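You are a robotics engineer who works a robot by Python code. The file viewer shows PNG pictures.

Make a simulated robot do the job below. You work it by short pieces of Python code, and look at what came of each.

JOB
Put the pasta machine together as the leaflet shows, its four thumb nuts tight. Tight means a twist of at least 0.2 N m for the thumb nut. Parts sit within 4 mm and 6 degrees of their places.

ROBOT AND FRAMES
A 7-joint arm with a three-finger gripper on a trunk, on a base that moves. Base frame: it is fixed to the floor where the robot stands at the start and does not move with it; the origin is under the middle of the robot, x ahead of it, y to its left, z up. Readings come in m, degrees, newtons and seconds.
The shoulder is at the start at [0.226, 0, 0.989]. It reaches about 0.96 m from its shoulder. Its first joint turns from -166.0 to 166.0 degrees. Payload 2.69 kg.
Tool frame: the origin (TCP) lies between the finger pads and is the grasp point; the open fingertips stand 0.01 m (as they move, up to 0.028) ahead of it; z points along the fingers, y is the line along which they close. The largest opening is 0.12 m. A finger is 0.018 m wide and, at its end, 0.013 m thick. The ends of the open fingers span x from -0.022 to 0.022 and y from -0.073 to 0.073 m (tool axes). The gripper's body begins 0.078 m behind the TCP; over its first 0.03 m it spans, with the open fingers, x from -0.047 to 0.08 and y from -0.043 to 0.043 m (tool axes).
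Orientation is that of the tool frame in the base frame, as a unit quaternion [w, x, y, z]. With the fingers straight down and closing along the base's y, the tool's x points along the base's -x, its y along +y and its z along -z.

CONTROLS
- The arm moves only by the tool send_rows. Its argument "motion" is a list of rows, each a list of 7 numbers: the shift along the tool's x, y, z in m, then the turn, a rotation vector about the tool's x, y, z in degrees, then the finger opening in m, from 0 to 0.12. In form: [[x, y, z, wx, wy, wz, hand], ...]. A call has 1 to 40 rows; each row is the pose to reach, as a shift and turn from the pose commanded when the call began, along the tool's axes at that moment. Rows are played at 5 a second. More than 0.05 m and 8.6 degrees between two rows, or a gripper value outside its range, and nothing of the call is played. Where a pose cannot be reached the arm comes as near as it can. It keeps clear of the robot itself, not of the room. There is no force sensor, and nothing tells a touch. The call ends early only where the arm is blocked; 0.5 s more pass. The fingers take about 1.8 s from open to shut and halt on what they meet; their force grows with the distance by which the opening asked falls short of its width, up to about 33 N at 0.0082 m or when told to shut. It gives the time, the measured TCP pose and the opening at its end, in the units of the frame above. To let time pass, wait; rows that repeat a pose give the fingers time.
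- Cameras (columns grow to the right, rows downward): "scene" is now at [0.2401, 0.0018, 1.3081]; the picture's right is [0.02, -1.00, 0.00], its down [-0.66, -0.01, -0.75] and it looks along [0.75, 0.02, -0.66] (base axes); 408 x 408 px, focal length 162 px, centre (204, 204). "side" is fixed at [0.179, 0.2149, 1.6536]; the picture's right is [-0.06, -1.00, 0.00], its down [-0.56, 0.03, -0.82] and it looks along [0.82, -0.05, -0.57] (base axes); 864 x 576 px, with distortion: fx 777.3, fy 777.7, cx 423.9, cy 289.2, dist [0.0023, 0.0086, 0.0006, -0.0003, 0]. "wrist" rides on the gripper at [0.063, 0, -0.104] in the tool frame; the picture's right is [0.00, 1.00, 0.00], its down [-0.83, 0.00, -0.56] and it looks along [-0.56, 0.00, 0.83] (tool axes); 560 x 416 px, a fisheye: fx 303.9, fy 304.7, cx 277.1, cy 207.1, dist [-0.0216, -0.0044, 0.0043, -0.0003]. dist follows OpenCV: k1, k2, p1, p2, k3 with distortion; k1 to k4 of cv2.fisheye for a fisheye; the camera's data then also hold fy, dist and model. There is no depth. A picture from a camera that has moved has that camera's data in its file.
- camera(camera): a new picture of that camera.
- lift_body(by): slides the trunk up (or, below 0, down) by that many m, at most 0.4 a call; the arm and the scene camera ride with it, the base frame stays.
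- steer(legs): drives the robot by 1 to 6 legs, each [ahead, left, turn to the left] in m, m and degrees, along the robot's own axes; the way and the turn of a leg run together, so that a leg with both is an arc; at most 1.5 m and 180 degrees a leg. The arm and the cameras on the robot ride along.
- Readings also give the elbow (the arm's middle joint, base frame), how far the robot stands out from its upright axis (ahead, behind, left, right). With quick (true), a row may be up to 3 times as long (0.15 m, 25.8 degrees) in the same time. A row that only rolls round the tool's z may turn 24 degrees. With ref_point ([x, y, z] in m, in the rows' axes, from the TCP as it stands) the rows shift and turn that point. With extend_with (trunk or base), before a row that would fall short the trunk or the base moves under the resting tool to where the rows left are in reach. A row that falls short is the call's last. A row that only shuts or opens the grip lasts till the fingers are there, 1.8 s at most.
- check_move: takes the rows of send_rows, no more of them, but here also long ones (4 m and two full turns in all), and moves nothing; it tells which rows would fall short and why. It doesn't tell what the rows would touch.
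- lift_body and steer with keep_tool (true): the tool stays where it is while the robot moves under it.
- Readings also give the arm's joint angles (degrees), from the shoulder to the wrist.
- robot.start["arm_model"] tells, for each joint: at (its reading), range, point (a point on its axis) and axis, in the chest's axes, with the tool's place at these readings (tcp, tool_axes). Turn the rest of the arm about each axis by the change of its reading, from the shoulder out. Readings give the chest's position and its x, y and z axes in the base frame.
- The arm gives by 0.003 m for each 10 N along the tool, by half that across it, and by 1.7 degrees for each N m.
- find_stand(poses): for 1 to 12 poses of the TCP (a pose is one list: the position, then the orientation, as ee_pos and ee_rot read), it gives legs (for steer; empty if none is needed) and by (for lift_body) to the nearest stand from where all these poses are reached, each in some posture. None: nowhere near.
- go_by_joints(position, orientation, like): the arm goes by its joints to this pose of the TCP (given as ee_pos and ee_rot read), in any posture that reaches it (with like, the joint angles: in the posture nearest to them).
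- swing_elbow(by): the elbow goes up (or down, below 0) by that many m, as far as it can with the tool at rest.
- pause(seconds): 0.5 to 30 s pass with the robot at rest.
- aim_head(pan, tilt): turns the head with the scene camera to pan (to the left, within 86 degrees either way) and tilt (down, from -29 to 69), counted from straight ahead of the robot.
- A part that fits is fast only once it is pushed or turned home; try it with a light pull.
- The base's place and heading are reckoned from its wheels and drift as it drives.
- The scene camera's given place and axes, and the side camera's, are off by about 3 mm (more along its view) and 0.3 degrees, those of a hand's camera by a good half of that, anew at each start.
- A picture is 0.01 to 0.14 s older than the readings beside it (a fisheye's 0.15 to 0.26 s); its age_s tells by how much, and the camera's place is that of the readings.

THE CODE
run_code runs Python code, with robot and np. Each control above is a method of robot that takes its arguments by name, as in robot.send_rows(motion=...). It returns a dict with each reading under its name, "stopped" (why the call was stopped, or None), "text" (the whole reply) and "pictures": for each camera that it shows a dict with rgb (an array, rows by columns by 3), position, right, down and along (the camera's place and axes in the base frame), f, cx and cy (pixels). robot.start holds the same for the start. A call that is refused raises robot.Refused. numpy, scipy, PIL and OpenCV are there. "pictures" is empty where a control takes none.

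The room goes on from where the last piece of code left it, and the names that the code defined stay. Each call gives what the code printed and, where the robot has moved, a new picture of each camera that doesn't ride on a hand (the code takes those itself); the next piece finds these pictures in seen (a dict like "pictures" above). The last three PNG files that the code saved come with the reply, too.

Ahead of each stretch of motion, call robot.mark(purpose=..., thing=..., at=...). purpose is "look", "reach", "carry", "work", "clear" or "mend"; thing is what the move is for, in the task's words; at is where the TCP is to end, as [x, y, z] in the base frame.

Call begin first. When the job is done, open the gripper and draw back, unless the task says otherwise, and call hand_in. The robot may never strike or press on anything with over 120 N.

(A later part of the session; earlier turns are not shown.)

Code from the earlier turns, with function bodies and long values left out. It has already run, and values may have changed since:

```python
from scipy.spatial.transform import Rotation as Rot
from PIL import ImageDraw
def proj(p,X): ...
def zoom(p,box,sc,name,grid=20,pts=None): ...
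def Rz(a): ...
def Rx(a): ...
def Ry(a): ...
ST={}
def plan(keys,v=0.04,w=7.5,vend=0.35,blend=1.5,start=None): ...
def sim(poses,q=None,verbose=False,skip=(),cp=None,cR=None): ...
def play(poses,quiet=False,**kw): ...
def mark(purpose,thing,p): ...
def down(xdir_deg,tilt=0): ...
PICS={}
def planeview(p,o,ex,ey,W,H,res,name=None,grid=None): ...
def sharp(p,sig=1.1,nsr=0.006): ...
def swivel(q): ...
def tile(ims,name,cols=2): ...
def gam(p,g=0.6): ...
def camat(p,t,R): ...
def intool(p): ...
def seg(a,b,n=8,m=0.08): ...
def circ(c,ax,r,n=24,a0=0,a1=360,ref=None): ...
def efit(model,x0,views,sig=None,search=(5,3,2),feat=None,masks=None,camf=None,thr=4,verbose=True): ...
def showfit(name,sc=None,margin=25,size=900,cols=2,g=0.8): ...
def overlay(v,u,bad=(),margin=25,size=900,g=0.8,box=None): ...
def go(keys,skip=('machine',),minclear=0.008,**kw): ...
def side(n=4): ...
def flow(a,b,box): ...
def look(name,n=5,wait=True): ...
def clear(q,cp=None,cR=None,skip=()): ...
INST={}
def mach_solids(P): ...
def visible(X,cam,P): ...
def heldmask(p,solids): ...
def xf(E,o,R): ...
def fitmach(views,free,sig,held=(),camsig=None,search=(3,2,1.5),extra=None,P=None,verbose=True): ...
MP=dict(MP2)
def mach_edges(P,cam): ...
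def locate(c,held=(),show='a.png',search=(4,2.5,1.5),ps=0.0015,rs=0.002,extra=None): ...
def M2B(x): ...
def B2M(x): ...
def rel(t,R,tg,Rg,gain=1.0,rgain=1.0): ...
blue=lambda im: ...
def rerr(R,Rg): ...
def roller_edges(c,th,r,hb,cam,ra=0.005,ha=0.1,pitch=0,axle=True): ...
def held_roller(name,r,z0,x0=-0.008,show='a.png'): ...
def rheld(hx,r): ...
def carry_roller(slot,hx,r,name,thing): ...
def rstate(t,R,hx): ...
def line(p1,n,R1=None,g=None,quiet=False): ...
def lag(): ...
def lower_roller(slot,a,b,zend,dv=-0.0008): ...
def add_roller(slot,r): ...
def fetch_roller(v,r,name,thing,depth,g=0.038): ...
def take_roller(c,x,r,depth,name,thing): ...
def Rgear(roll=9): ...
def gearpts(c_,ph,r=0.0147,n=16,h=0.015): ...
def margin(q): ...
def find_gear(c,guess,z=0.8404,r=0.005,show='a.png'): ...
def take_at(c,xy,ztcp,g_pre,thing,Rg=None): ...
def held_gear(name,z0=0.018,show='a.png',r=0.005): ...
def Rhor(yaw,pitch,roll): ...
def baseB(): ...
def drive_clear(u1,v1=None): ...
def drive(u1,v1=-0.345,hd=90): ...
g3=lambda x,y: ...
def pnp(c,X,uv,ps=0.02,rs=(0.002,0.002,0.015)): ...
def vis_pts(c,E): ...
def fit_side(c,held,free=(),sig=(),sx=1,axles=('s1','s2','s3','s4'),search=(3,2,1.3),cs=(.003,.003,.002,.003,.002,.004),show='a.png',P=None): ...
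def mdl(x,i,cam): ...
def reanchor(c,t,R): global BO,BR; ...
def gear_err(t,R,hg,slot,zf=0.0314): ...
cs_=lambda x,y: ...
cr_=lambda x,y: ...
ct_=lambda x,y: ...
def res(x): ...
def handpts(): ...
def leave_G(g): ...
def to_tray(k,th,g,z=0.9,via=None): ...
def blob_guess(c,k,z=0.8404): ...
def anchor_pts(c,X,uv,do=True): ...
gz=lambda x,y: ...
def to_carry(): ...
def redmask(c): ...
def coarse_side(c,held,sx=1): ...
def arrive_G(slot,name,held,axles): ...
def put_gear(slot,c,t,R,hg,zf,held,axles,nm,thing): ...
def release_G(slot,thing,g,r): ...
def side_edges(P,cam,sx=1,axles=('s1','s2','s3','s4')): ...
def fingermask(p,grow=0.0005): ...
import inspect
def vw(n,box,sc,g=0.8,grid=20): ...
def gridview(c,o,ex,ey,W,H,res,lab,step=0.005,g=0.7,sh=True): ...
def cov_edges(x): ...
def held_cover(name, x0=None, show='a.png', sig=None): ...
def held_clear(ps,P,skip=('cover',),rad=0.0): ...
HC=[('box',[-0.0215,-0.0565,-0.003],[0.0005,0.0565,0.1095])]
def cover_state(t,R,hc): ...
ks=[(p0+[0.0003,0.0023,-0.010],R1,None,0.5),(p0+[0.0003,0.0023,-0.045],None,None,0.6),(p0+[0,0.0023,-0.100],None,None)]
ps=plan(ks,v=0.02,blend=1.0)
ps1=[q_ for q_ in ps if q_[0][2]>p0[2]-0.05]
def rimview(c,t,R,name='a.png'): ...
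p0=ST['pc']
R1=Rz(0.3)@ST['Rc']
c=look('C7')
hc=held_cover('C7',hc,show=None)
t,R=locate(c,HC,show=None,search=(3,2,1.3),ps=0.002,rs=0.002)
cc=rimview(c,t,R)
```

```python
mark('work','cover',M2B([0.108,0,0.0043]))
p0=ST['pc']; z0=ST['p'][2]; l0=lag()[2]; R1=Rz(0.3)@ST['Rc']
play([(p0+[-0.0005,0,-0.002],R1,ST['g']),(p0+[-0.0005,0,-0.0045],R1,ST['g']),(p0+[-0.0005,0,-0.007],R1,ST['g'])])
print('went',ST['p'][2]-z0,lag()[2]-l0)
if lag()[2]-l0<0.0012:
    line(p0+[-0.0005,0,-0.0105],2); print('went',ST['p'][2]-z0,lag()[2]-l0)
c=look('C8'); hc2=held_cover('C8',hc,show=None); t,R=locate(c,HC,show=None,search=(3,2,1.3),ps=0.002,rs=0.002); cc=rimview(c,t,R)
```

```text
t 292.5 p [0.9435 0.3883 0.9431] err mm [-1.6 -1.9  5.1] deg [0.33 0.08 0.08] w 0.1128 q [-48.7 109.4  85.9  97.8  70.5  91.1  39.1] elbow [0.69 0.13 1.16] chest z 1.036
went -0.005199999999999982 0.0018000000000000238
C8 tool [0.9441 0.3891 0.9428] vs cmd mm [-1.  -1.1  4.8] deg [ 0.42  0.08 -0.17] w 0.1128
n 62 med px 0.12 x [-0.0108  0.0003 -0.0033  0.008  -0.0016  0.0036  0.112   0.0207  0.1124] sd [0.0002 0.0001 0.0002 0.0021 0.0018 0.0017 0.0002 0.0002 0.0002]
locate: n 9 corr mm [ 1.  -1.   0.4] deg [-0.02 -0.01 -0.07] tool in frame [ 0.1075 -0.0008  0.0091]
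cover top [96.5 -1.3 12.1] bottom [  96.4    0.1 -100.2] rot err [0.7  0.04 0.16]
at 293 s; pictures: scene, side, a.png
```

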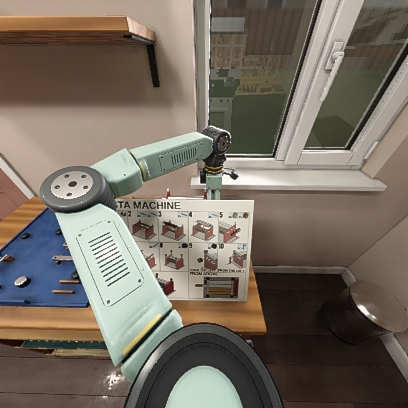

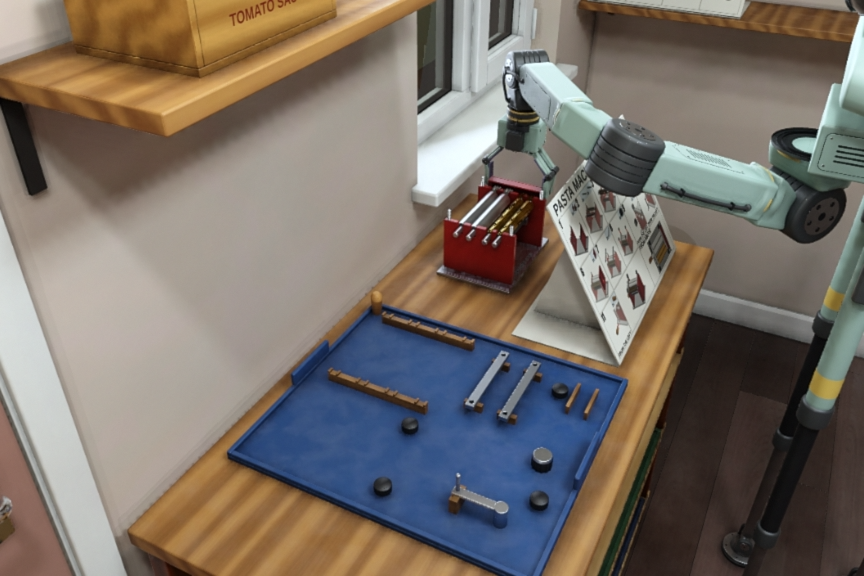

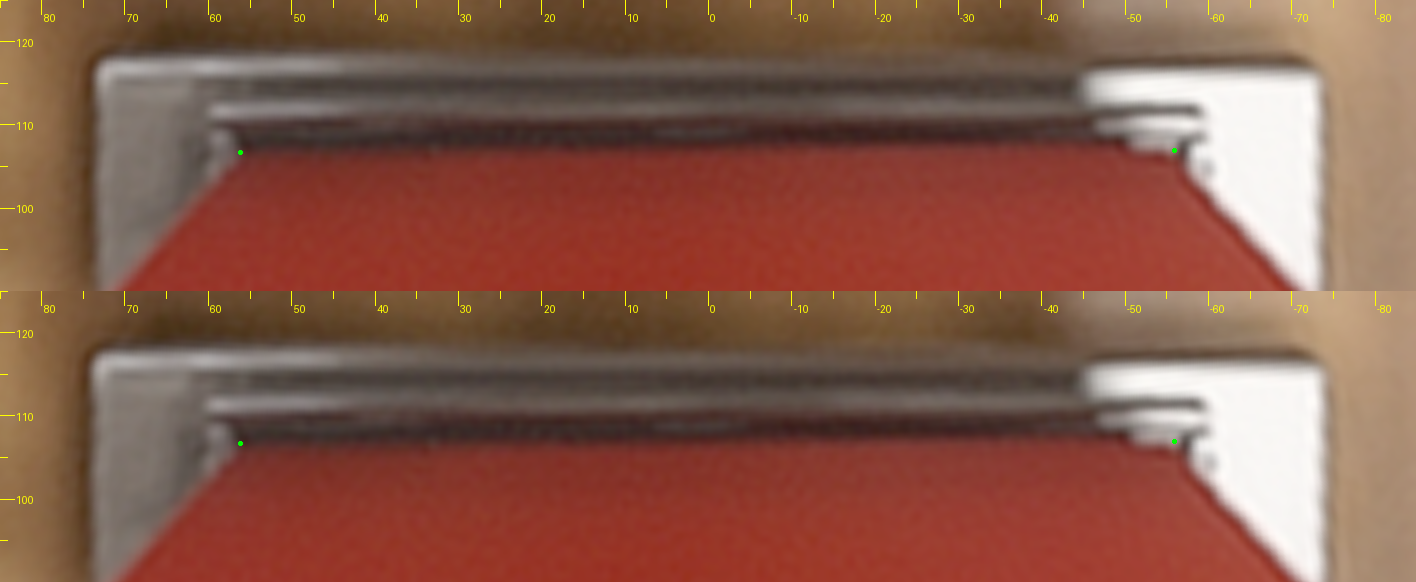

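```python
p0=ST['pc']; z0=ST['p'][2]; l0=lag()[2]; R1=Rz(-0.3)@ST['Rc']
play([(p0+[0.0006,0,0.0005],R1,ST['g']),(p0+[0.0012,0,0.0003],R1,ST['g']),(p0+[0.0016,0,0],R1,ST['g'])])
print('went',ST['p'][2]-z0)
c=look('C9'); hc2=held_cover('C9',hc,show=None); t,R=locate(c,HC,show=None,search=(3,2,1.3),ps=0.002,rs=0.002); hc=hc2; cc=rimview(c,t,R)
```

```text
t 293.9 p [0.9441 0.388  0.9428] err mm [-2.7 -2.2  4.8] deg [0.37 0.44 0.14] w 0.1128 q [-48.6 109.5  86.   98.   70.7  91.   39. ] elbow [0.69  0.128 1.159] chest z 1.036
went -0.000300000000000078
C9 tool [0.9459 0.3877 0.9431] vs cmd mm [-0.8 -2.6  5.1] deg [ 0.62  0.22 -0.05] w 0.1128
n 65 med px 0.14 x [-0.0108  0.0004 -0.0033  0.0093 -0.0074  0.0047  0.112   0.0207  0.1123] sd [0.0002 0.0001 0.0002 0.0022 0.0018 0.0018 0.0002 0.0002 0.0002]
locate: n 29 corr mm [-0.1  0.2 -1.5] deg [0.06 0.04 0.01] tool in frame [ 0.1082 -0.0011  0.0074]
cover top [97.4 -1.6 10.8] bottom [  96.1    0.8 -101.6] rot err [1.22 0.69 0.31]
at 294 s; pictures: scene, side, a.png
```

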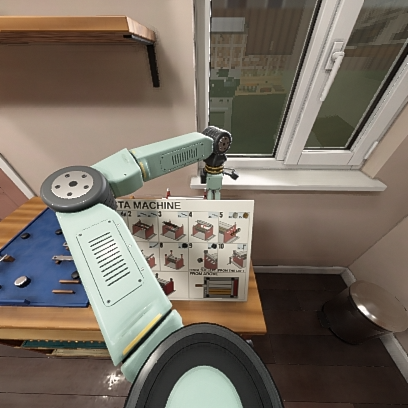

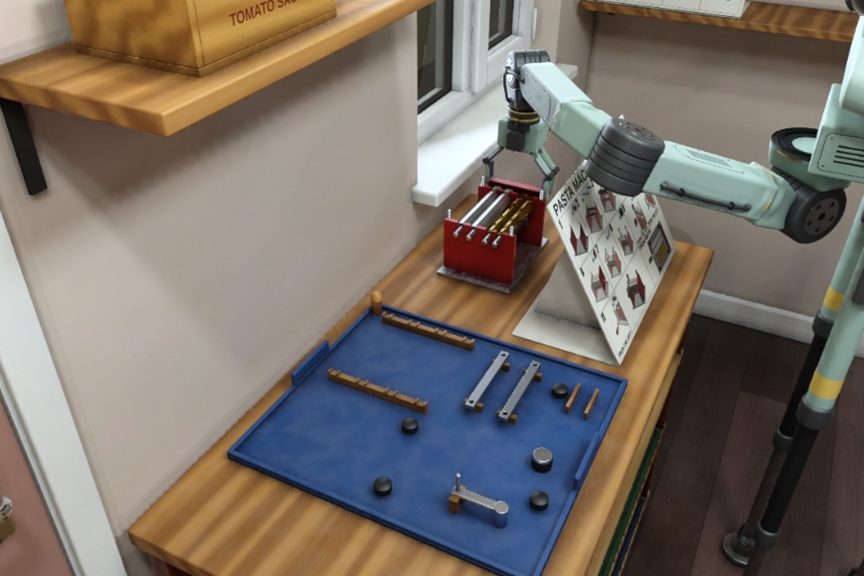

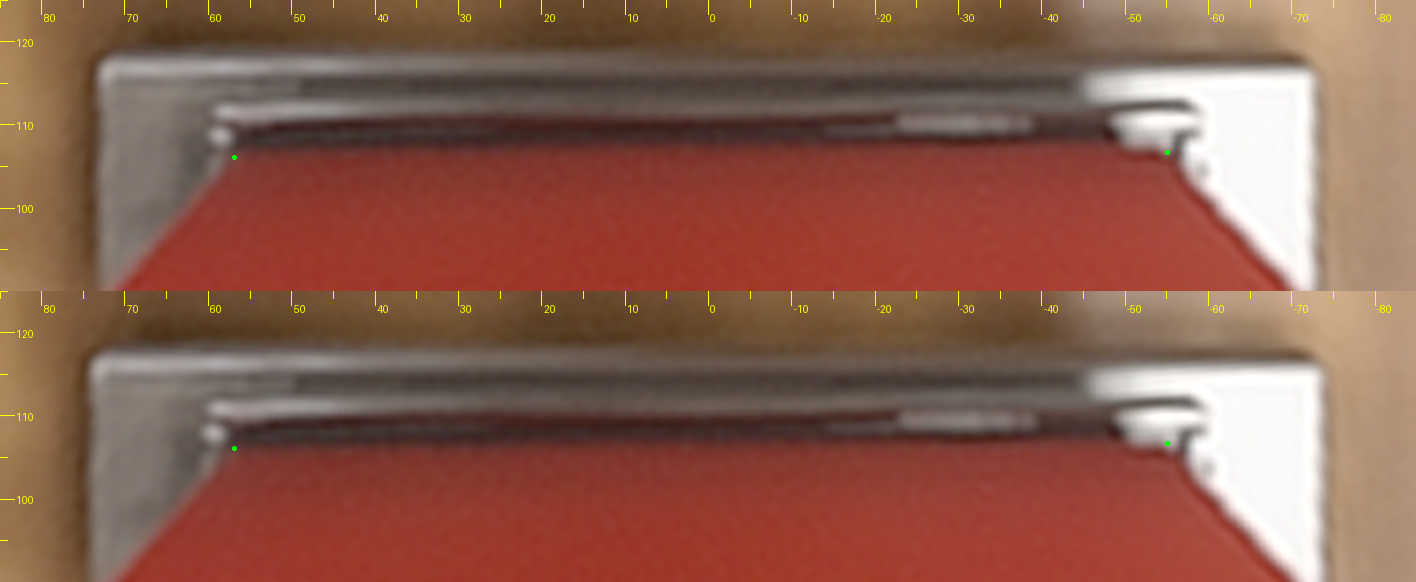

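```python
mark('mend','cover',M2B([0.108,0,0.011]))
p0=ST['pc']; z0=ST['p'][2]; R1=Rx(-0.45)@Ry(-0.3)@ST['Rc']
play([(p0+[-0.0006,0,0.0035],ST['Rc'],ST['g']),(p0+[-0.001,0.0003,0.006],R1,ST['g'])])
print('went',ST['p'][2]-z0)
c=look('C10',n=8); hc=held_cover('C10',hc,show=None); t,R=locate(c,HC,show=None,search=(3,2,1.3),ps=0.001,rs=0.001); cc=rimview(c,t,R)
```

```text
t 295.1 p [0.945  0.3888 0.9448] err mm [-0.7 -1.7  0.8] deg [-0.01 -0.27  0.02] w 0.1128 q [-48.6 109.3  85.6  96.9  69.6  91.7  39.9] elbow [0.691 0.13  1.156] chest z 1.036
went 0.0008000000000000229
C10 tool [0.9453 0.3898 0.9452] vs cmd mm [-0.5 -0.7  1.2] deg [ 0.12 -0.24 -0.02] w 0.1128
n 67 med px 0.18 x [-0.0108  0.0004 -0.0033  0.0074 -0.007   0.0072  0.1119  0.0207  0.1124] sd [0.0002 0.0001 0.0002 0.0022 0.0018 0.0018 0.0002 0.0002 0.0002]
locate: n 6 corr mm [-0.  -0.9  0.4] deg [-0.01  0.   -0.01] tool in frame [0.1076 0.     0.0115]
cover top [96.8 -0.4 14.7] bottom [ 97.1  -0.3 -97.7] rot err [ 0.08 -0.13  0.19]
at 296 s; pictures: scene, side, a.png
```

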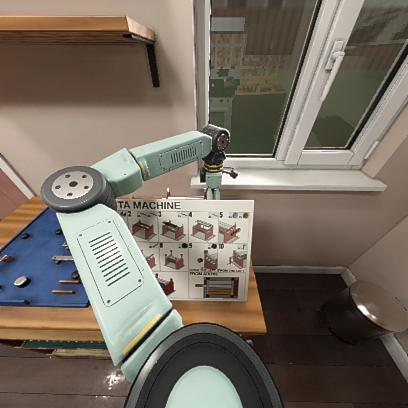

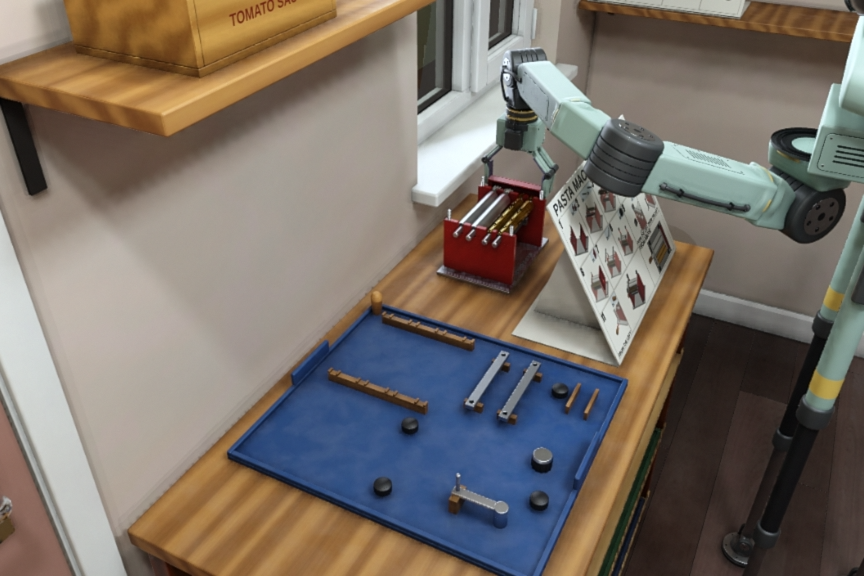

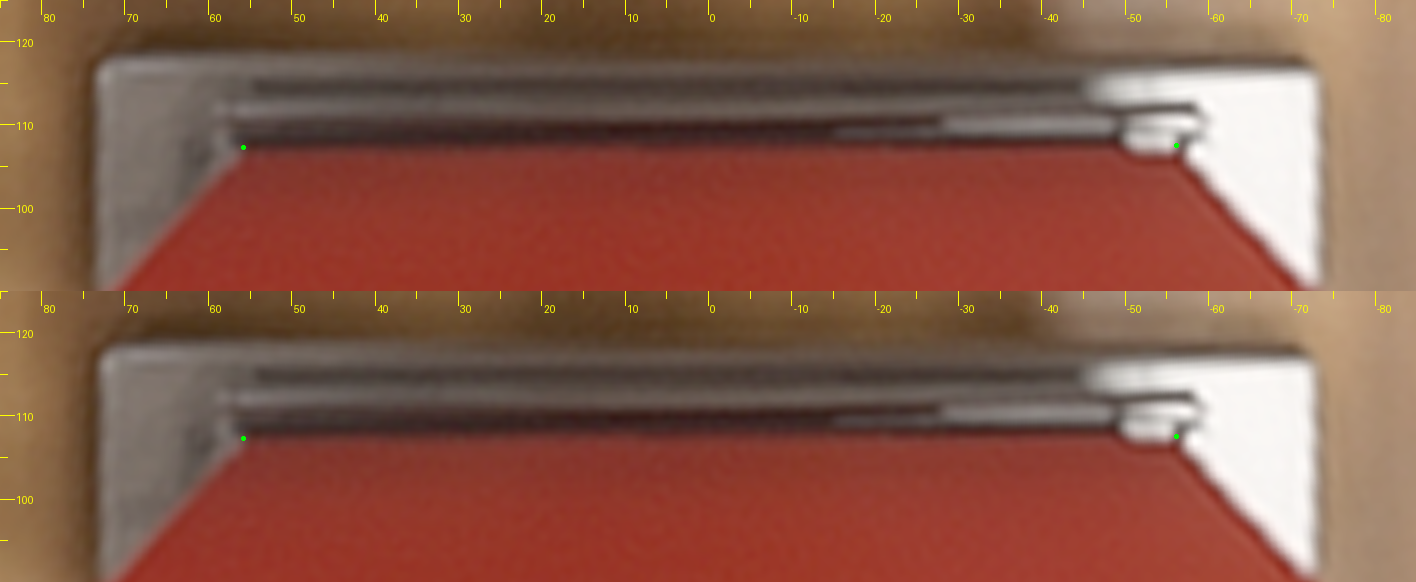

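```python
p0=ST['pc']; z0=ST['p'][2]
play([(p0+[0.0005,0.0002,-0.001],ST['Rc'],ST['g']),(p0+[0.0005,0.0002,-0.0026],ST['Rc'],ST['g'])])
print('went',ST['p'][2]-z0)
c=look('C11',n=8); hc=held_cover('C11',hc,show=None); t,R=locate(c,HC,show=None,search=(3,2,1.3),ps=0.001,rs=0.001); cc=rimview(c,t,R)
for box in ((170,95,380,112),(176,96,200,125),(345,96,375,135)):
    print(flow(PICS['C10']['f32'],PICS['C11']['f32'],box))
```

```text
t 296.2 p [0.9469 0.3897 0.9432] err mm [ 0.7 -1.1  1.8] deg [-0.01 -0.27  0.02] w 0.1128 q [-48.5 109.2  85.8  97.   69.8  91.5  39.8] elbow [0.694 0.129 1.157] chest z 1.036
went -0.0014999999999999458
C11 tool [0.9462 0.3896 0.9432] vs cmd mm [-0.1 -1.1  1.8] deg [ 0.16 -0.23 -0.05] w 0.1128
n 66 med px 0.17 x [-0.0107  0.0002 -0.0036  0.009  -0.0078  0.0014  0.1119  0.0206  0.1124] sd [0.0002 0.0001 0.0002 0.0021 0.0018 0.0018 0.0002 0.0002 0.0002]
locate: n 26 corr mm [-0.5 -0.5 -0.6] deg [0.01 0.01 0.  ] tool in frame [0.1081 0.0002 0.0084]
cover top [97.4 -0.1 11.9] bottom [  97.5    0.4 -100.5] rot err [ 0.22 -0.06  0.51]
[0.19 1.14]
[-0.36  1.31]
[0.99 1.15]
at 297 s; pictures: scene, side, a.png
```

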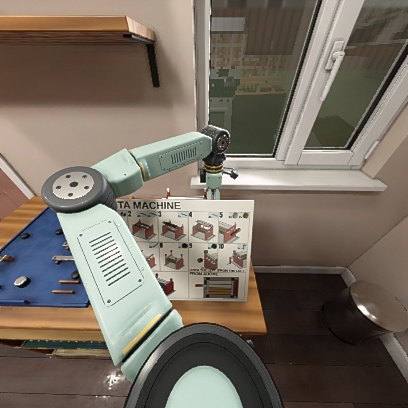

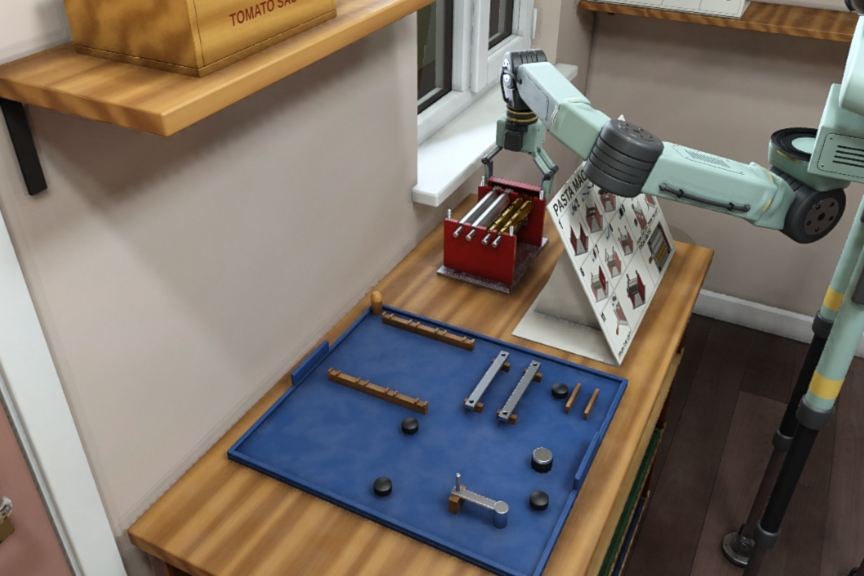

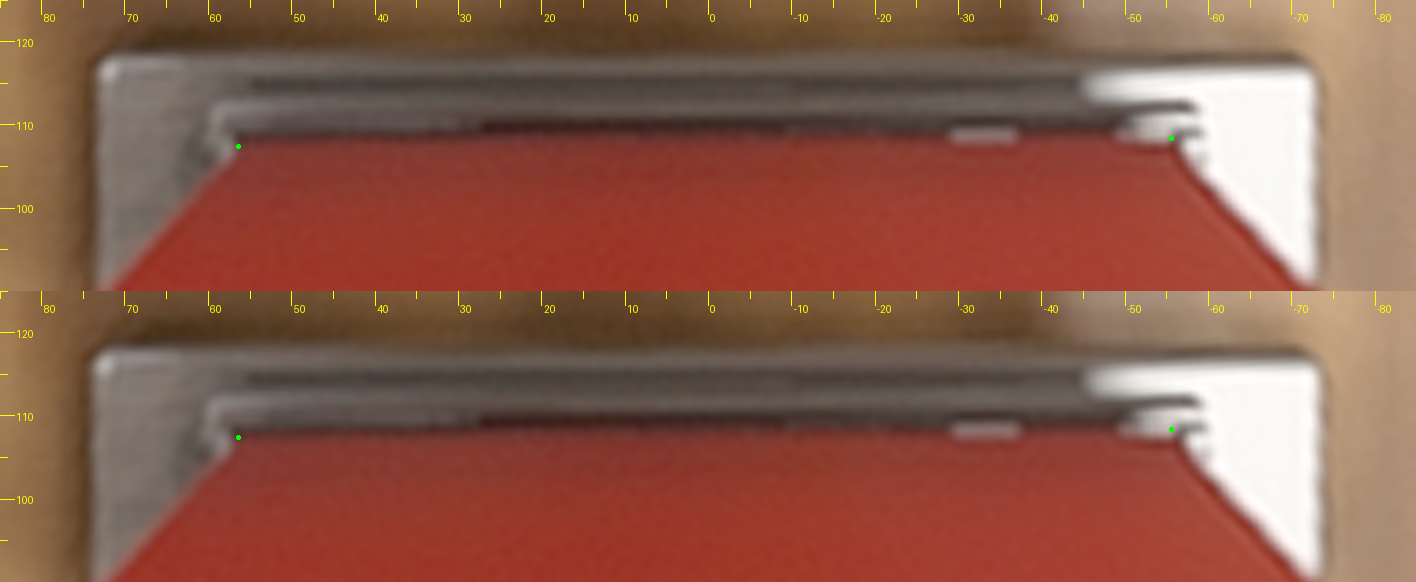

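```python
mark('work','cover',M2B([0.108,0,0.0043]))
p0=ST['pc']; z0=ST['p'][2]; l0=lag()[2]
line(p0+[0,0,-0.004],3); print('went',ST['p'][2]-z0,lag()[2]-l0)
if lag()[2]-l0<0.0018:
    line(p0+[0,0,-0.0075],2); print('went',ST['p'][2]-z0,lag()[2]-l0)
c=look('C12',n=8); hc=held_cover('C12',hc,show=None); t,R=locate(c,HC,show=None,search=(3,2,1.3),ps=0.001,rs=0.001); cc=rimview(c,t,R)
```

```text
t 297.6 p [0.9436 0.3892 0.9405] err mm [-2.6 -1.5  3.1] deg [-0.01 -0.27  0.02] w 0.1128 q [-48.5 108.9  86.1  97.2  70.1  91.2  39.7] elbow [0.69  0.132 1.155] chest z 1.036
went -0.0024999999999999467 0.0015000000000000568
t 298.2 p [0.9442 0.3886 0.9375] err mm [-2.  -2.1  3.6] deg [ 0.22 -0.22  0.02] w 0.1128 q [-48.6 108.8  86.2  97.4  70.4  90.9  39.6] elbow [0.69  0.134 1.157] chest z 1.036
went -0.005499999999999949 0.0020000000000000018
C12 tool [0.9449 0.3893 0.9376] vs cmd mm [-1.3 -1.4  3.7] deg [ 0.24 -0.2   0.02] w 0.1128
n 64 med px 0.24 x [-0.0112  0.0005 -0.0032  0.0118  0.0079  0.0071  0.1119  0.0206  0.1125] sd [0.0002 0.0002 0.0002 0.003  0.002  0.0021 0.0002 0.0002 0.0002]
Traceback (most recent call last):
  File "code39", line 21, in locate
    _,d=fitmach([c],[],[],held,[[ps]*3+[rs]*3],search,extra=extra,verbose=False); d=d[0]
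        ~~~~~~~^^^^^^^^^^^^^^^^^^^^^^^^^^^^^^^^^^^^^^^^^^^^^^^^^^^^^^^^^^^^^^^^^
  File "code38", line 65, in fitmach
    cm_=R.T@(v['position']-o); vis.append(visible(ed(P,cm_)[:,:3],cm_,P))
                                          ~~~~~~~^^^^^^^^^^^^^^^^^^^^^^^
  File "code38", line 42, in visible
    B,C=mach_solids(P); h=np.zeros(len(X),bool)
        ~~~~~~~~~~~^^^
  File "code38", line 33, in mach_solids
    B.append(box([x0,-L,-H],[x0+T,L,-sd]))
             ~~~^^^^^^^^^^^^^^^^^^^^^^^^^
TypeError: 'tuple' object is not callable
at 299 s; pictures: scene, side
```

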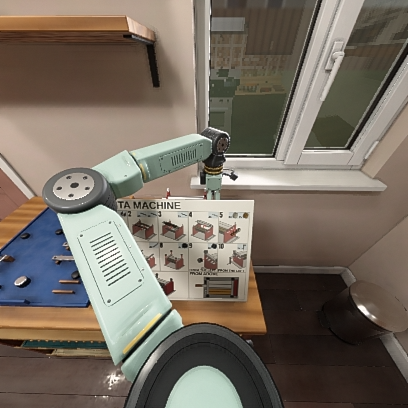

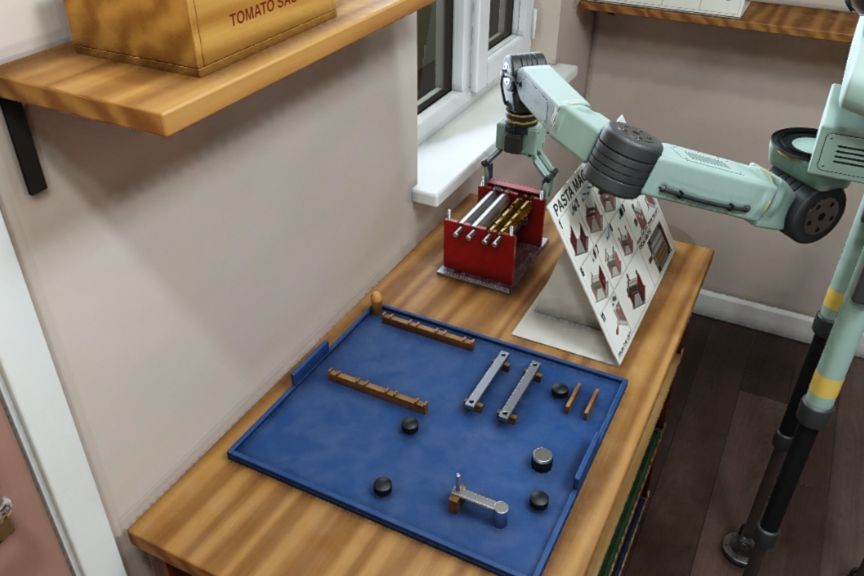

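```python
import linecache,re
src=''.join(linecache.getlines('code38'))
if not src: src=''.join(inspect.findsource(mach_solids)[0])
print([l for l in src.split('\n') if 'box' in l][:8])
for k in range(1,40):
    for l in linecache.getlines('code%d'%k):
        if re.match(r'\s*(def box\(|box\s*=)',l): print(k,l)
```

```text
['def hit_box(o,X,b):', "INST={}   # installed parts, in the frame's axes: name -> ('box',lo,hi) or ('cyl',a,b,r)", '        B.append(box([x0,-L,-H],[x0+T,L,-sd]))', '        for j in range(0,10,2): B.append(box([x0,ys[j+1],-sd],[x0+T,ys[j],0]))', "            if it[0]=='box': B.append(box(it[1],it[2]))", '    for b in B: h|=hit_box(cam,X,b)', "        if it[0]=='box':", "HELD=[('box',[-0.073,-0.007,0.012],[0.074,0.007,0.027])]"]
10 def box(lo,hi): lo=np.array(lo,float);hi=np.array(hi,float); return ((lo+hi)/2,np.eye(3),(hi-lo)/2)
at 299 s; pictures: none, as the robot has not moved
```

```python
def box(lo,hi): lo=np.array(lo,float);hi=np.array(hi,float); return ((lo+hi)/2,np.eye(3),(hi-lo)/2)
t,R=locate(c,HC,show=None,search=(3,2,1.3),ps=0.001,rs=0.001); cc=rimview(c,t,R)
s=side(4); zoom(s,(420,160,580,300),7,'b.png',grid=20)
```

```text
locate: n 47 corr mm [ 1.1 -0.1 -0.5] deg [-0.01  0.02  0.01] tool in frame [0.1084 0.0004 0.003 ]
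cover top [97.2 -0.3  6. ] bottom [  99.     0.7 -106.4] rot err [ 0.47 -0.93  0.24]
at 299 s; pictures: a.png, b.png
```

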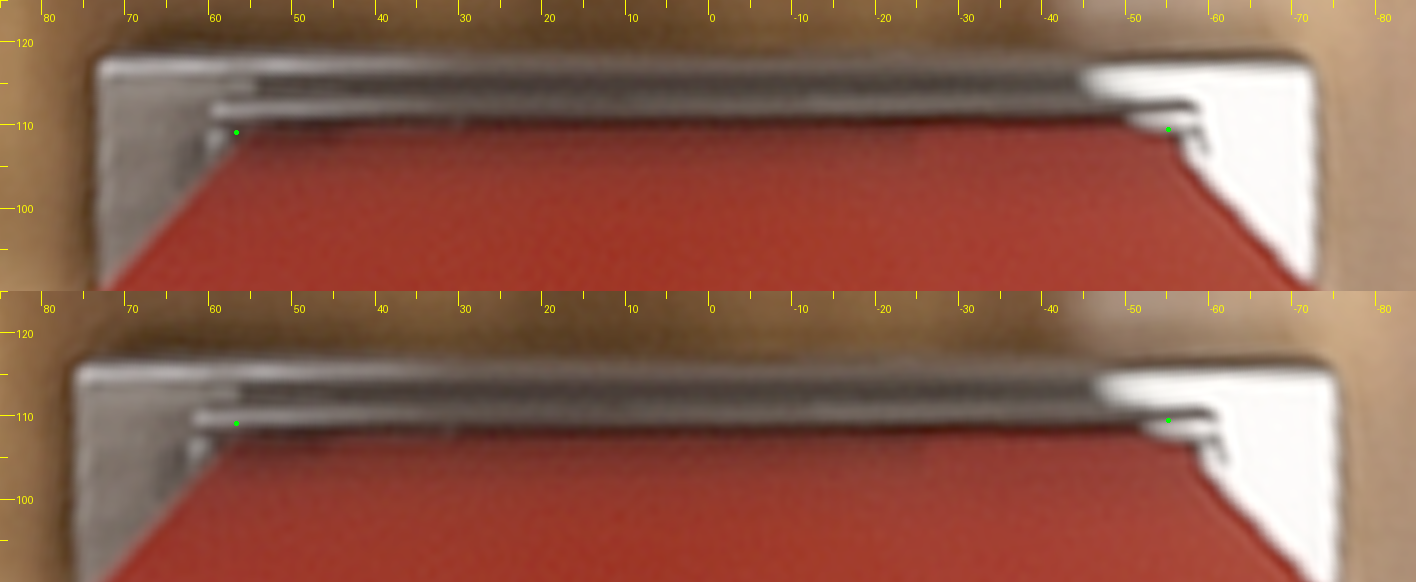

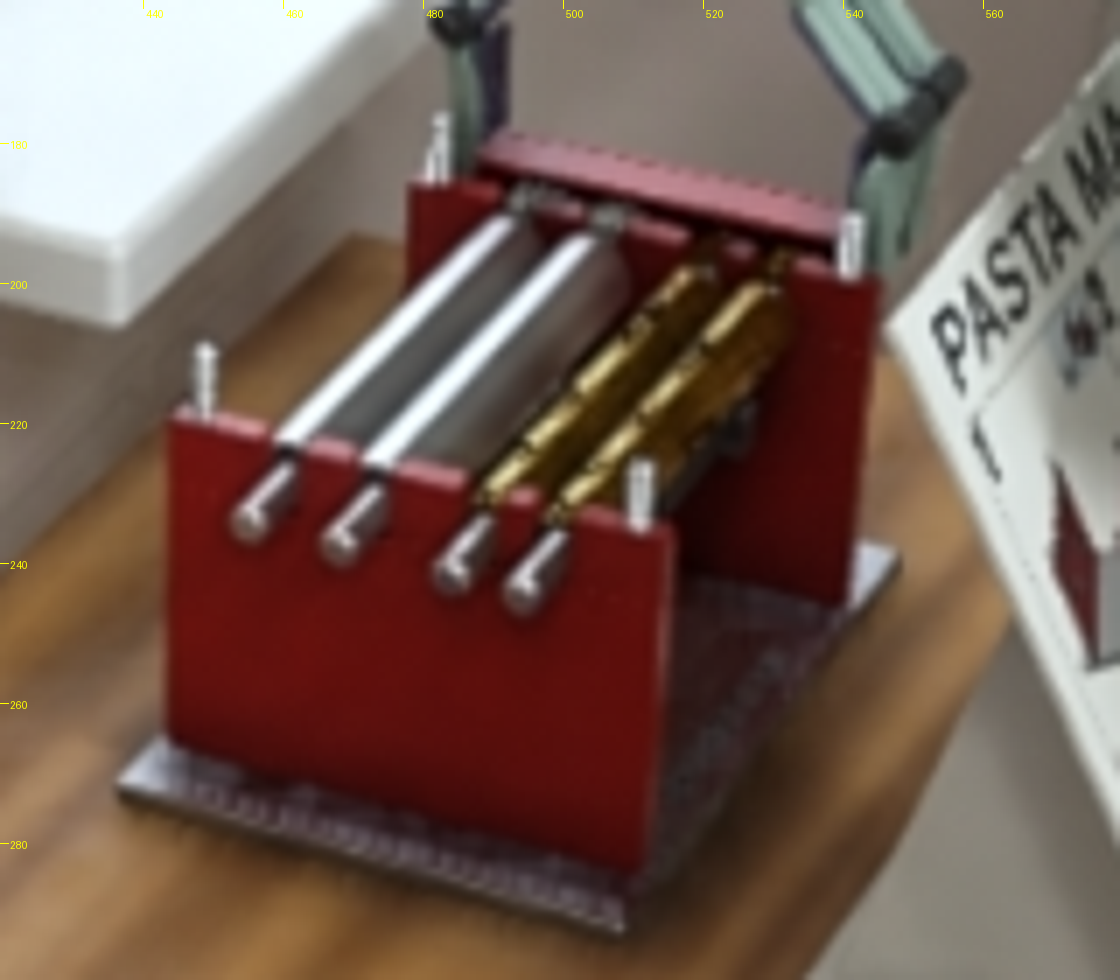

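```python
mark('clear','cover',[0.945,0.389,1.0])
p0=ST['pc']
play([(p0+[0.0005,0.0005,0.001],ST['Rc'],0.12)]*2,quiet=True)
go([(p0+[0.002,0.001,0.025],None,0.12,0.6),([0.925,0.389,1.01],down(0),0.09)],blend=1.0)
INST['cover']=('box',[0.0867,-0.0562,-0.105],[0.1077,0.0562,0.0072])
c=look('C13',wait=True); t,R=locate(c,(),show=None); cc=camat(c,t,R)
P_=np.array([[x,y,0.0072] for x in (0.0867,0.1077) for y in np.linspace(-0.0561,0.0561,9)])
overlay(cc,proj(cc,np.array([M2B(q_) for q_ in P_])),box=(130,30,430,300),size=1200,g=0.7).save('a.png')
ks=[([0.60,0.37,1.02],down(0),0.05),([0.50,0.29,0.99],None,0.04),([0.47,0.2417,0.95],None,0.04),([0.47,0.2417,0.905],None,0.04,0.7)]
ps=plan(ks); print(sim(ps,skip=()))
```

```text
rows 5 clear (0.029, 'fore-leaf', 0) | t 300.8 p [0.9242 0.3861 1.0129] err mm [-0.8 -2.9  2.9] deg [ 0.05 -0.22  0.04] w 0.0896 q [-50.6 113.5  80.4  92.7  65.7  97.6  44.1] elbow [0.689 0.116 1.185] chest z 1.036
C13 tool [0.9236 0.3864 1.0119] vs cmd mm [-1.4 -2.6  1.9] deg [ 0.06 -0.02 -0.08] w 0.0896
locate: n 157 corr mm [ 0.6 -0.1 -0.2] deg [-0.05  0.03 -0.04] tool in frame [ 0.0865 -0.0026  0.0776]
(array([-93.1858,  98.7531,  84.4589,  82.279 ,  82.0176,  96.6032,  99.9964]), np.float64(0.0), (0.057, 'hand-leaf', 13))
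at 301 s; pictures: scene, side, a.png
```

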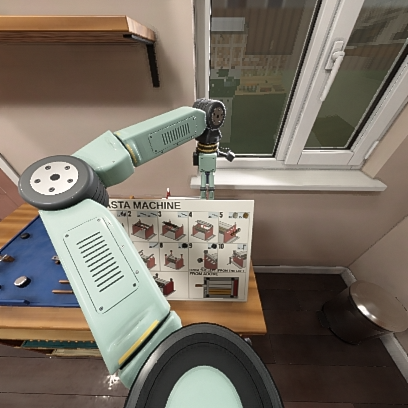

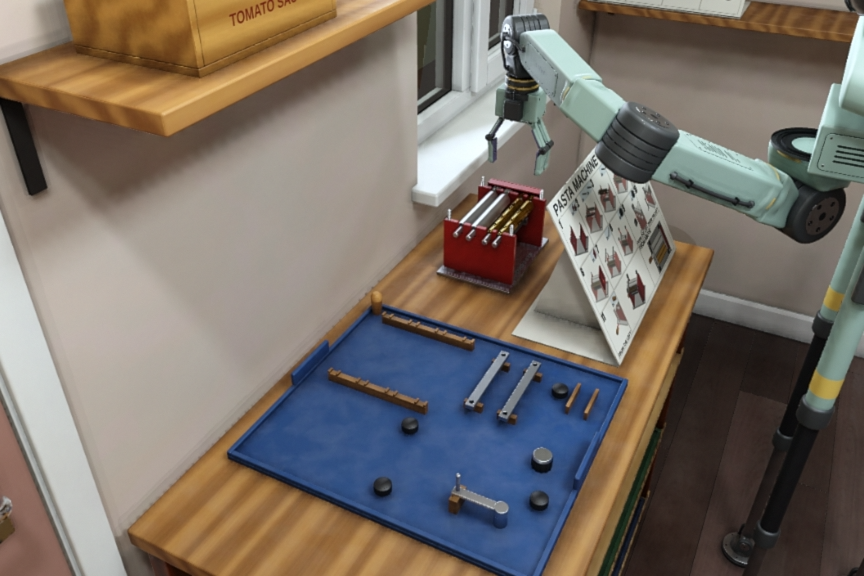

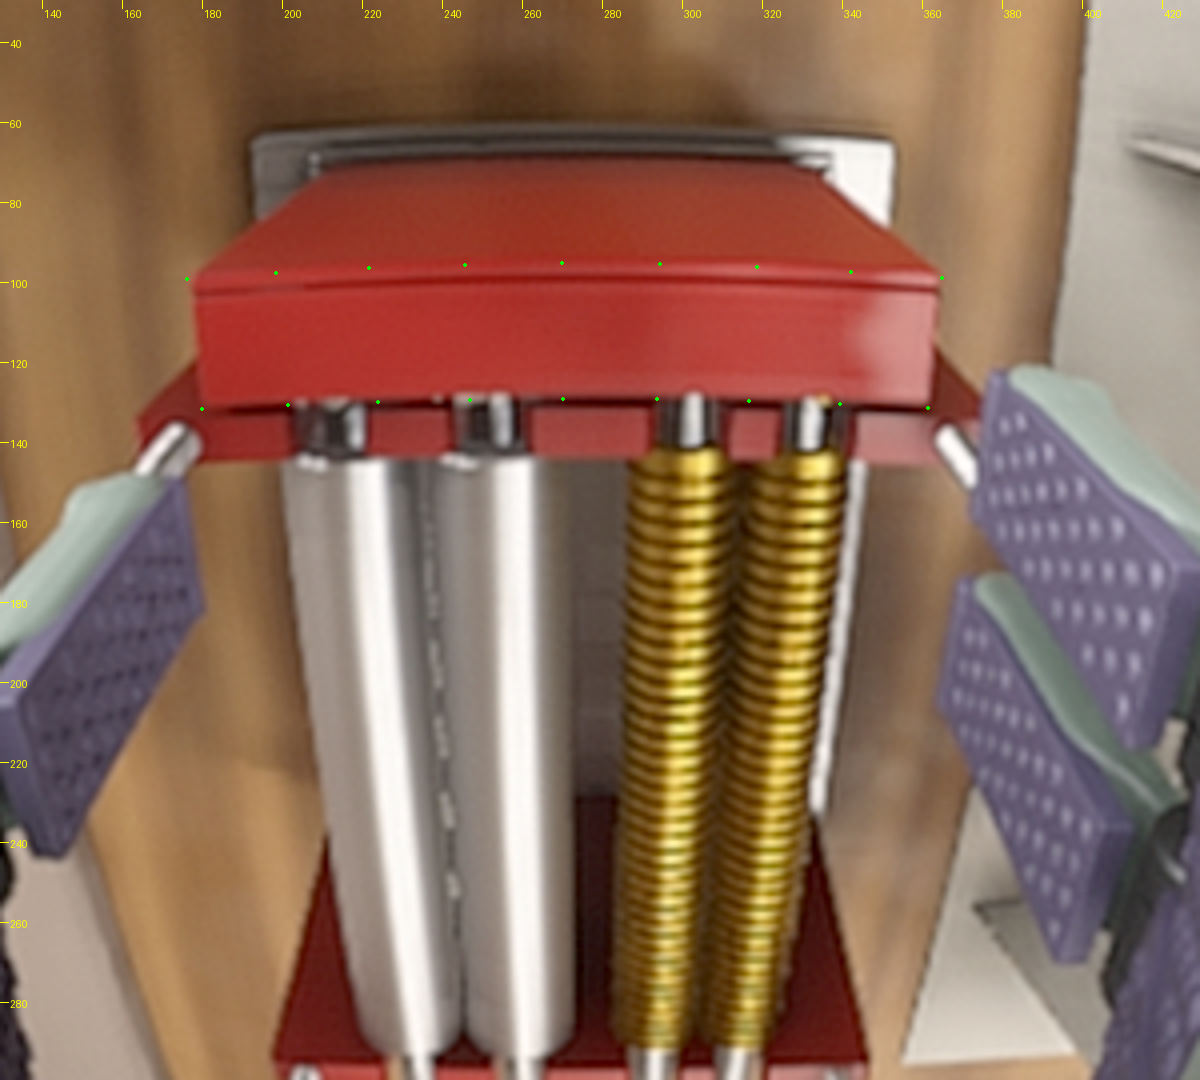

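```python
reanchor(c,t,R)
mark('reach','cap bar',[0.469,0.2417,0.868])
go(ks,skip=()); print(swivel(ST['q']))
c=look('K1')
BAR=dict(w=0.0152,L=0.145,h=0.0635,r=0.0033)
def bar_edges(x,w,L,h,r,z):
    E=[seg([-L/2,s_*w/2,0],[L/2,s_*w/2,0],24,.03) for s_ in (1,-1)]+[circ([s_*h,0,0],[0,0,1],r,12) for s_ in (1,-1)]+[seg([s_*L/2,-w/2,0],[s_*L/2,w/2,0],4,.25) for s_ in (1,-1)]
    return xf(np.vstack(E),np.array([x[0],x[1],z]),Rz(x[2]))
overlay(c,proj(c,bar_edges([0.4692,0.2417,0],z=0.8477,**BAR)[:,:3]),box=(160,0,400,300),size=1200,g=0.9).save('a.png')
```

```text
re-anchored by [ 0.6 -0.1 -0.2] -0.04
rows 18 clear (0.057, 'hand-leaf', 13) | t 305.1 p [0.469  0.2396 0.906 ] err mm [-1.  -2.1  1. ] deg [ 0.    0.   -0.12] w 0.0408 q [-93.6  98.4  83.9  82.6  82.4  96.9 100. ] elbow [ 0.563 -0.106  1.094] chest z 1.036
88.99093746156736
K1 tool [0.4694 0.2409 0.9067] vs cmd mm [-0.6 -0.8  1.7] deg [ 0.26  0.13 -0.17] w 0.0408
at 306 s; pictures: scene, side, a.png
```

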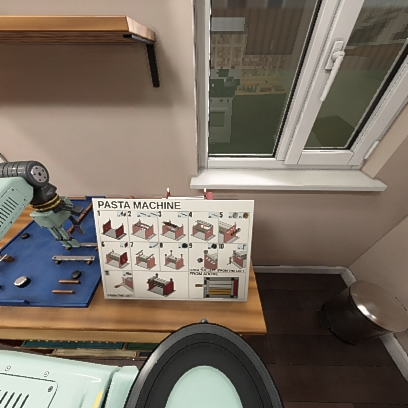

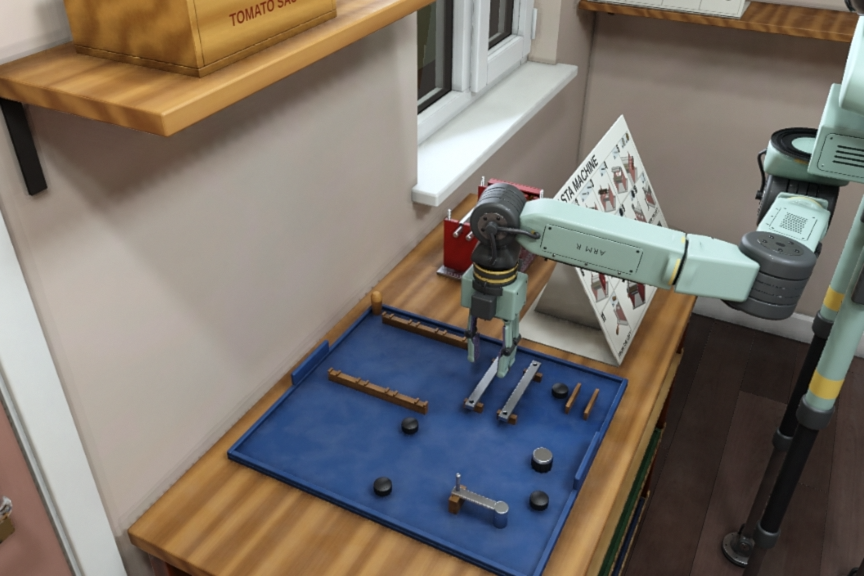

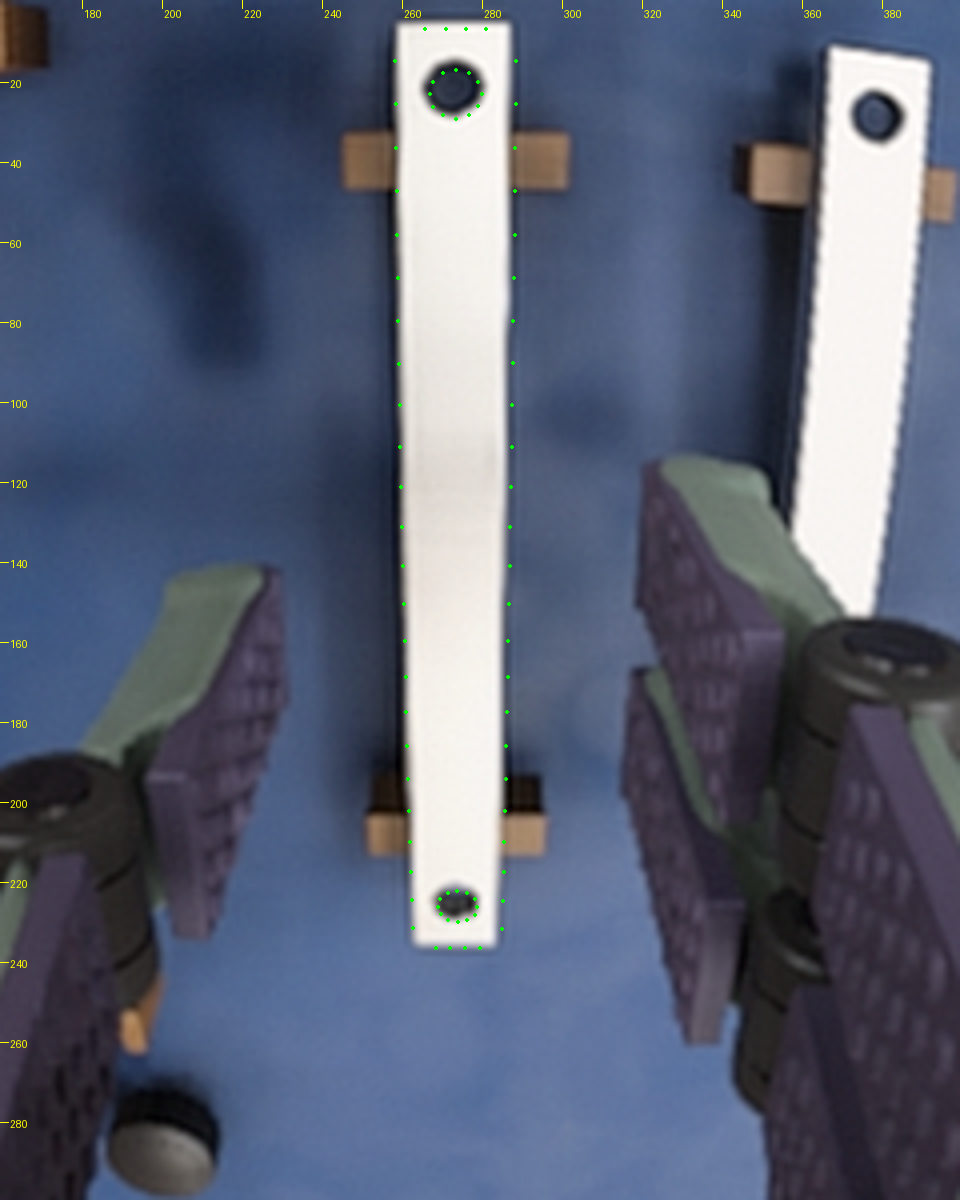

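```python
def fit_bar(c,x0,show='a.png'):
    x=efit(lambda x,i,cam:bar_edges(x,x[3],x[4],x[5],x[6],x[7]),list(x0)+[0.014,0.146,0.0635,0.0037,0.8477],[c],[.004,.004,2,.001,.002,.0002,.0005,.002],search=(4,2,1.3),masks=[fingermask(c)])
    if show: showfit(show,margin=20,size=900)
    return x
xb=fit_bar(c,[0.4695,0.242,0],show=None)
tg=np.array([xb[0],xb[1],0])+Rz(xb[2])@[0.005,0,0]; ztop=0.8477
take_at(c,tg,ztop-0.007+0.028,0.028,'cap bar',down(xb[2]))
c=look('K2')
def held_bar(name,x0=None,show='a.png'):
    # tool axes: centre of the top face, rotvec, width, length, hole radius
    def model(x,i,cam):
        w,L,r=x[6:9]; h=0.0635
        E=[seg([a,s_*w/2,0],[b,s_*w/2,0],10,.03) for s_ in (1,-1) for a,b in ((0.024,L/2),(-L/2,-0.05))]+[circ([s_*h,0,0],[0,0,1],r,16) for s_ in (1,-1)]+[seg([s_*L/2,-w/2,0],[s_*L/2,w/2,0],4,.25) for s_ in (1,-1)]
        return xf(np.vstack(E),x[:3],Rot.from_rotvec(x[3:6]).as_matrix())
    x0=np.array([-0.005,0,0.021,0,0,0,0.014,0.146,0.0036]) if x0 is None else x0
    x=efit(model,x0,[intool(name)],[.003,.002,.001,.003,.01,.02,.0005,.001,.0005],search=(4,2,1.3),masks=[None])
    if show: showfit(show,margin=20,size=1000)
    return x
hb=held_bar('K2'); print(c['t'][2]-ztop)
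```

```text
n 80 med px 0.18 x [ 0.47    0.242  -0.0203  0.0141  0.145   0.0635  0.0036  0.8478] sd [0.0002 0.     0.0449 0.0001 0.0005 0.0002 0.0001 0.0005]
rows 5 clear (0.072, 'hand-leaf', 0) | t 307.4 p [0.4746 0.2409 0.868 ] err mm [-1.1 -1.8  1. ] deg [-0.09 -0.42 -0.27] w 0.0274 q [-93.5  95.6  86.4  84.2  84.3  94.6  98.9] elbow [ 0.564 -0.109  1.074] chest z 1.036
t 308.4 p [0.4746 0.2408 0.868 ] err mm [-1.1 -1.9  1. ] deg [-0.09 -0.42 -0.27] w 0.014 q [-93.6  95.6  86.4  84.2  84.3  94.6  98.9] elbow [ 0.564 -0.109  1.074] chest z 1.036
K2 tool [0.4753 0.2415 0.8674] vs cmd mm [-0.4 -1.3  0.4] deg [-0.09 -0.33 -0.34] w 0.014
n 80 med px 0.15 x [-0.0049  0.0001  0.0194 -0.     -0.0072  0.0002  0.0139  0.1447  0.0037] sd [0.0001 0.     0.0004 0.003  0.0057 0.0005 0.0001 0.0002 0.    ]
0.019748153035231586
at 309 s; pictures: scene, side, a.png
```

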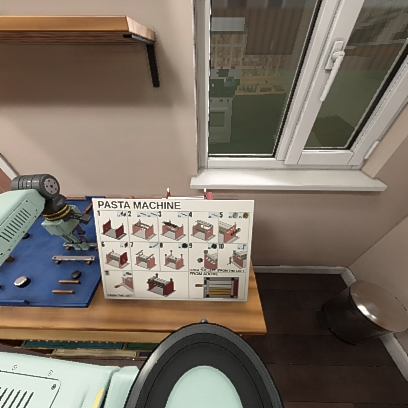

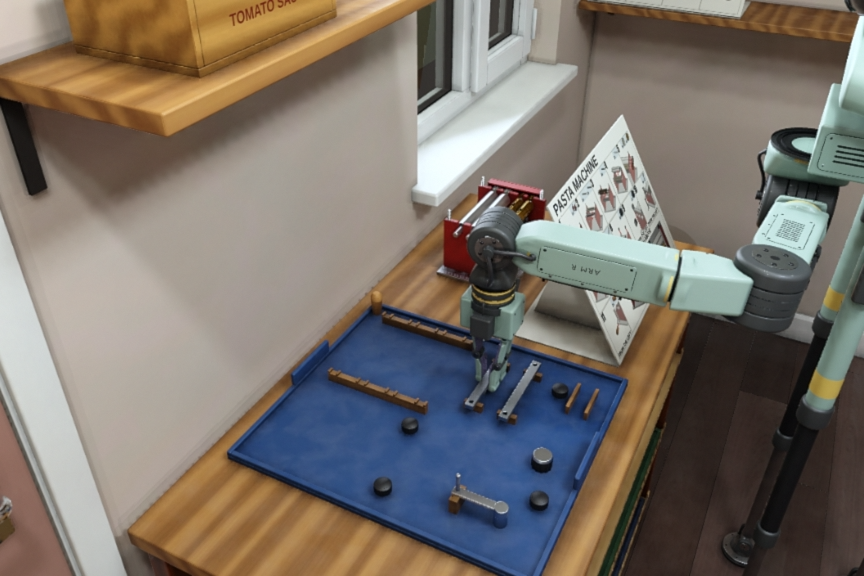

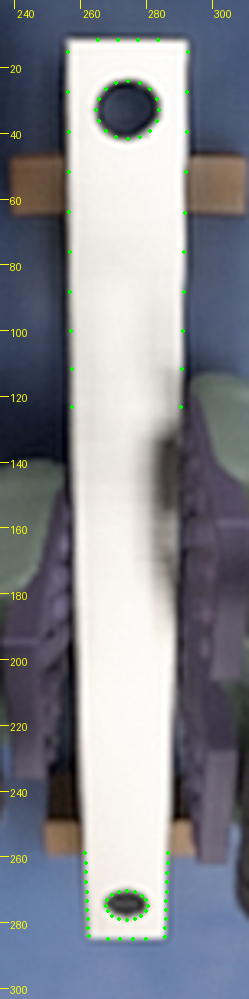

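```python
BP=np.array([[x,y,z] for x in np.linspace(-0.078,0.068,7) for y in (-0.007,0.007) for z in (0.02,0.038)])
uL=MP['u']-0.0784; uR=MP['u']+0.0784
mark('carry','cap bar',[uL,MP['v']+0.005,MP['z']+0.008+0.0196])
p0=ST['pc']
ks=[(p0+[0,0,0.05],None,None,0.8),([0.53,0.345,0.99],down(45),None),([0.68,0.394,1.015],down(90),None),([uL,0.394,1.012],None,None),([uL,0.394,0.992],None,None,0.6)]
ps=plan(ks); print(held_clear(ps[2:],BP))
go(ks,skip=('machine',)); print(swivel(ST['q']))
c=look('K3'); hb=held_bar('K3',hb,show=None)
HB=[('box',[-0.078,-0.0072,0.019],[0.068,0.0072,0.028])]
t,R=locate(c,HB,show='a.png'); zoom(gam(sharp(c,1.0,0.015),0.9),(200,0,350,310),4,'b.png')
```

```text
(-0.001, 'machine', 17)
rows 20 clear (0.067, 'hand-leaf', 2) | t 313.3 p [0.7578 0.3926 0.9938] err mm [-1.5 -1.4  1.8] deg [-0.16 -0.04 -0.26] w 0.014 q [-64.7 113.3  85.5  86.9  66.6  95.4 -24.2] elbow [0.638 0.054 1.181] chest z 1.036
76.51407693431295
K3 tool [0.7578 0.3927 0.9927] vs cmd mm [-1.4 -1.3  0.7] deg [-0.27 -0.05 -0.3 ] w 0.014
n 72 med px 0.23 x [-0.0048 -0.0001  0.0189  0.      0.0057  0.0025  0.0136  0.1452  0.0035] sd [0.0001 0.     0.0005 0.003  0.0062 0.0007 0.0001 0.0002 0.0001]
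locate: n 82 corr mm [ 0.9 -0.2 -1.2] deg [-0.21  0.05  0.08] tool in frame [-0.0789  0.0036  0.0574]
at 314 s; pictures: scene, side, a.png, b.png
```

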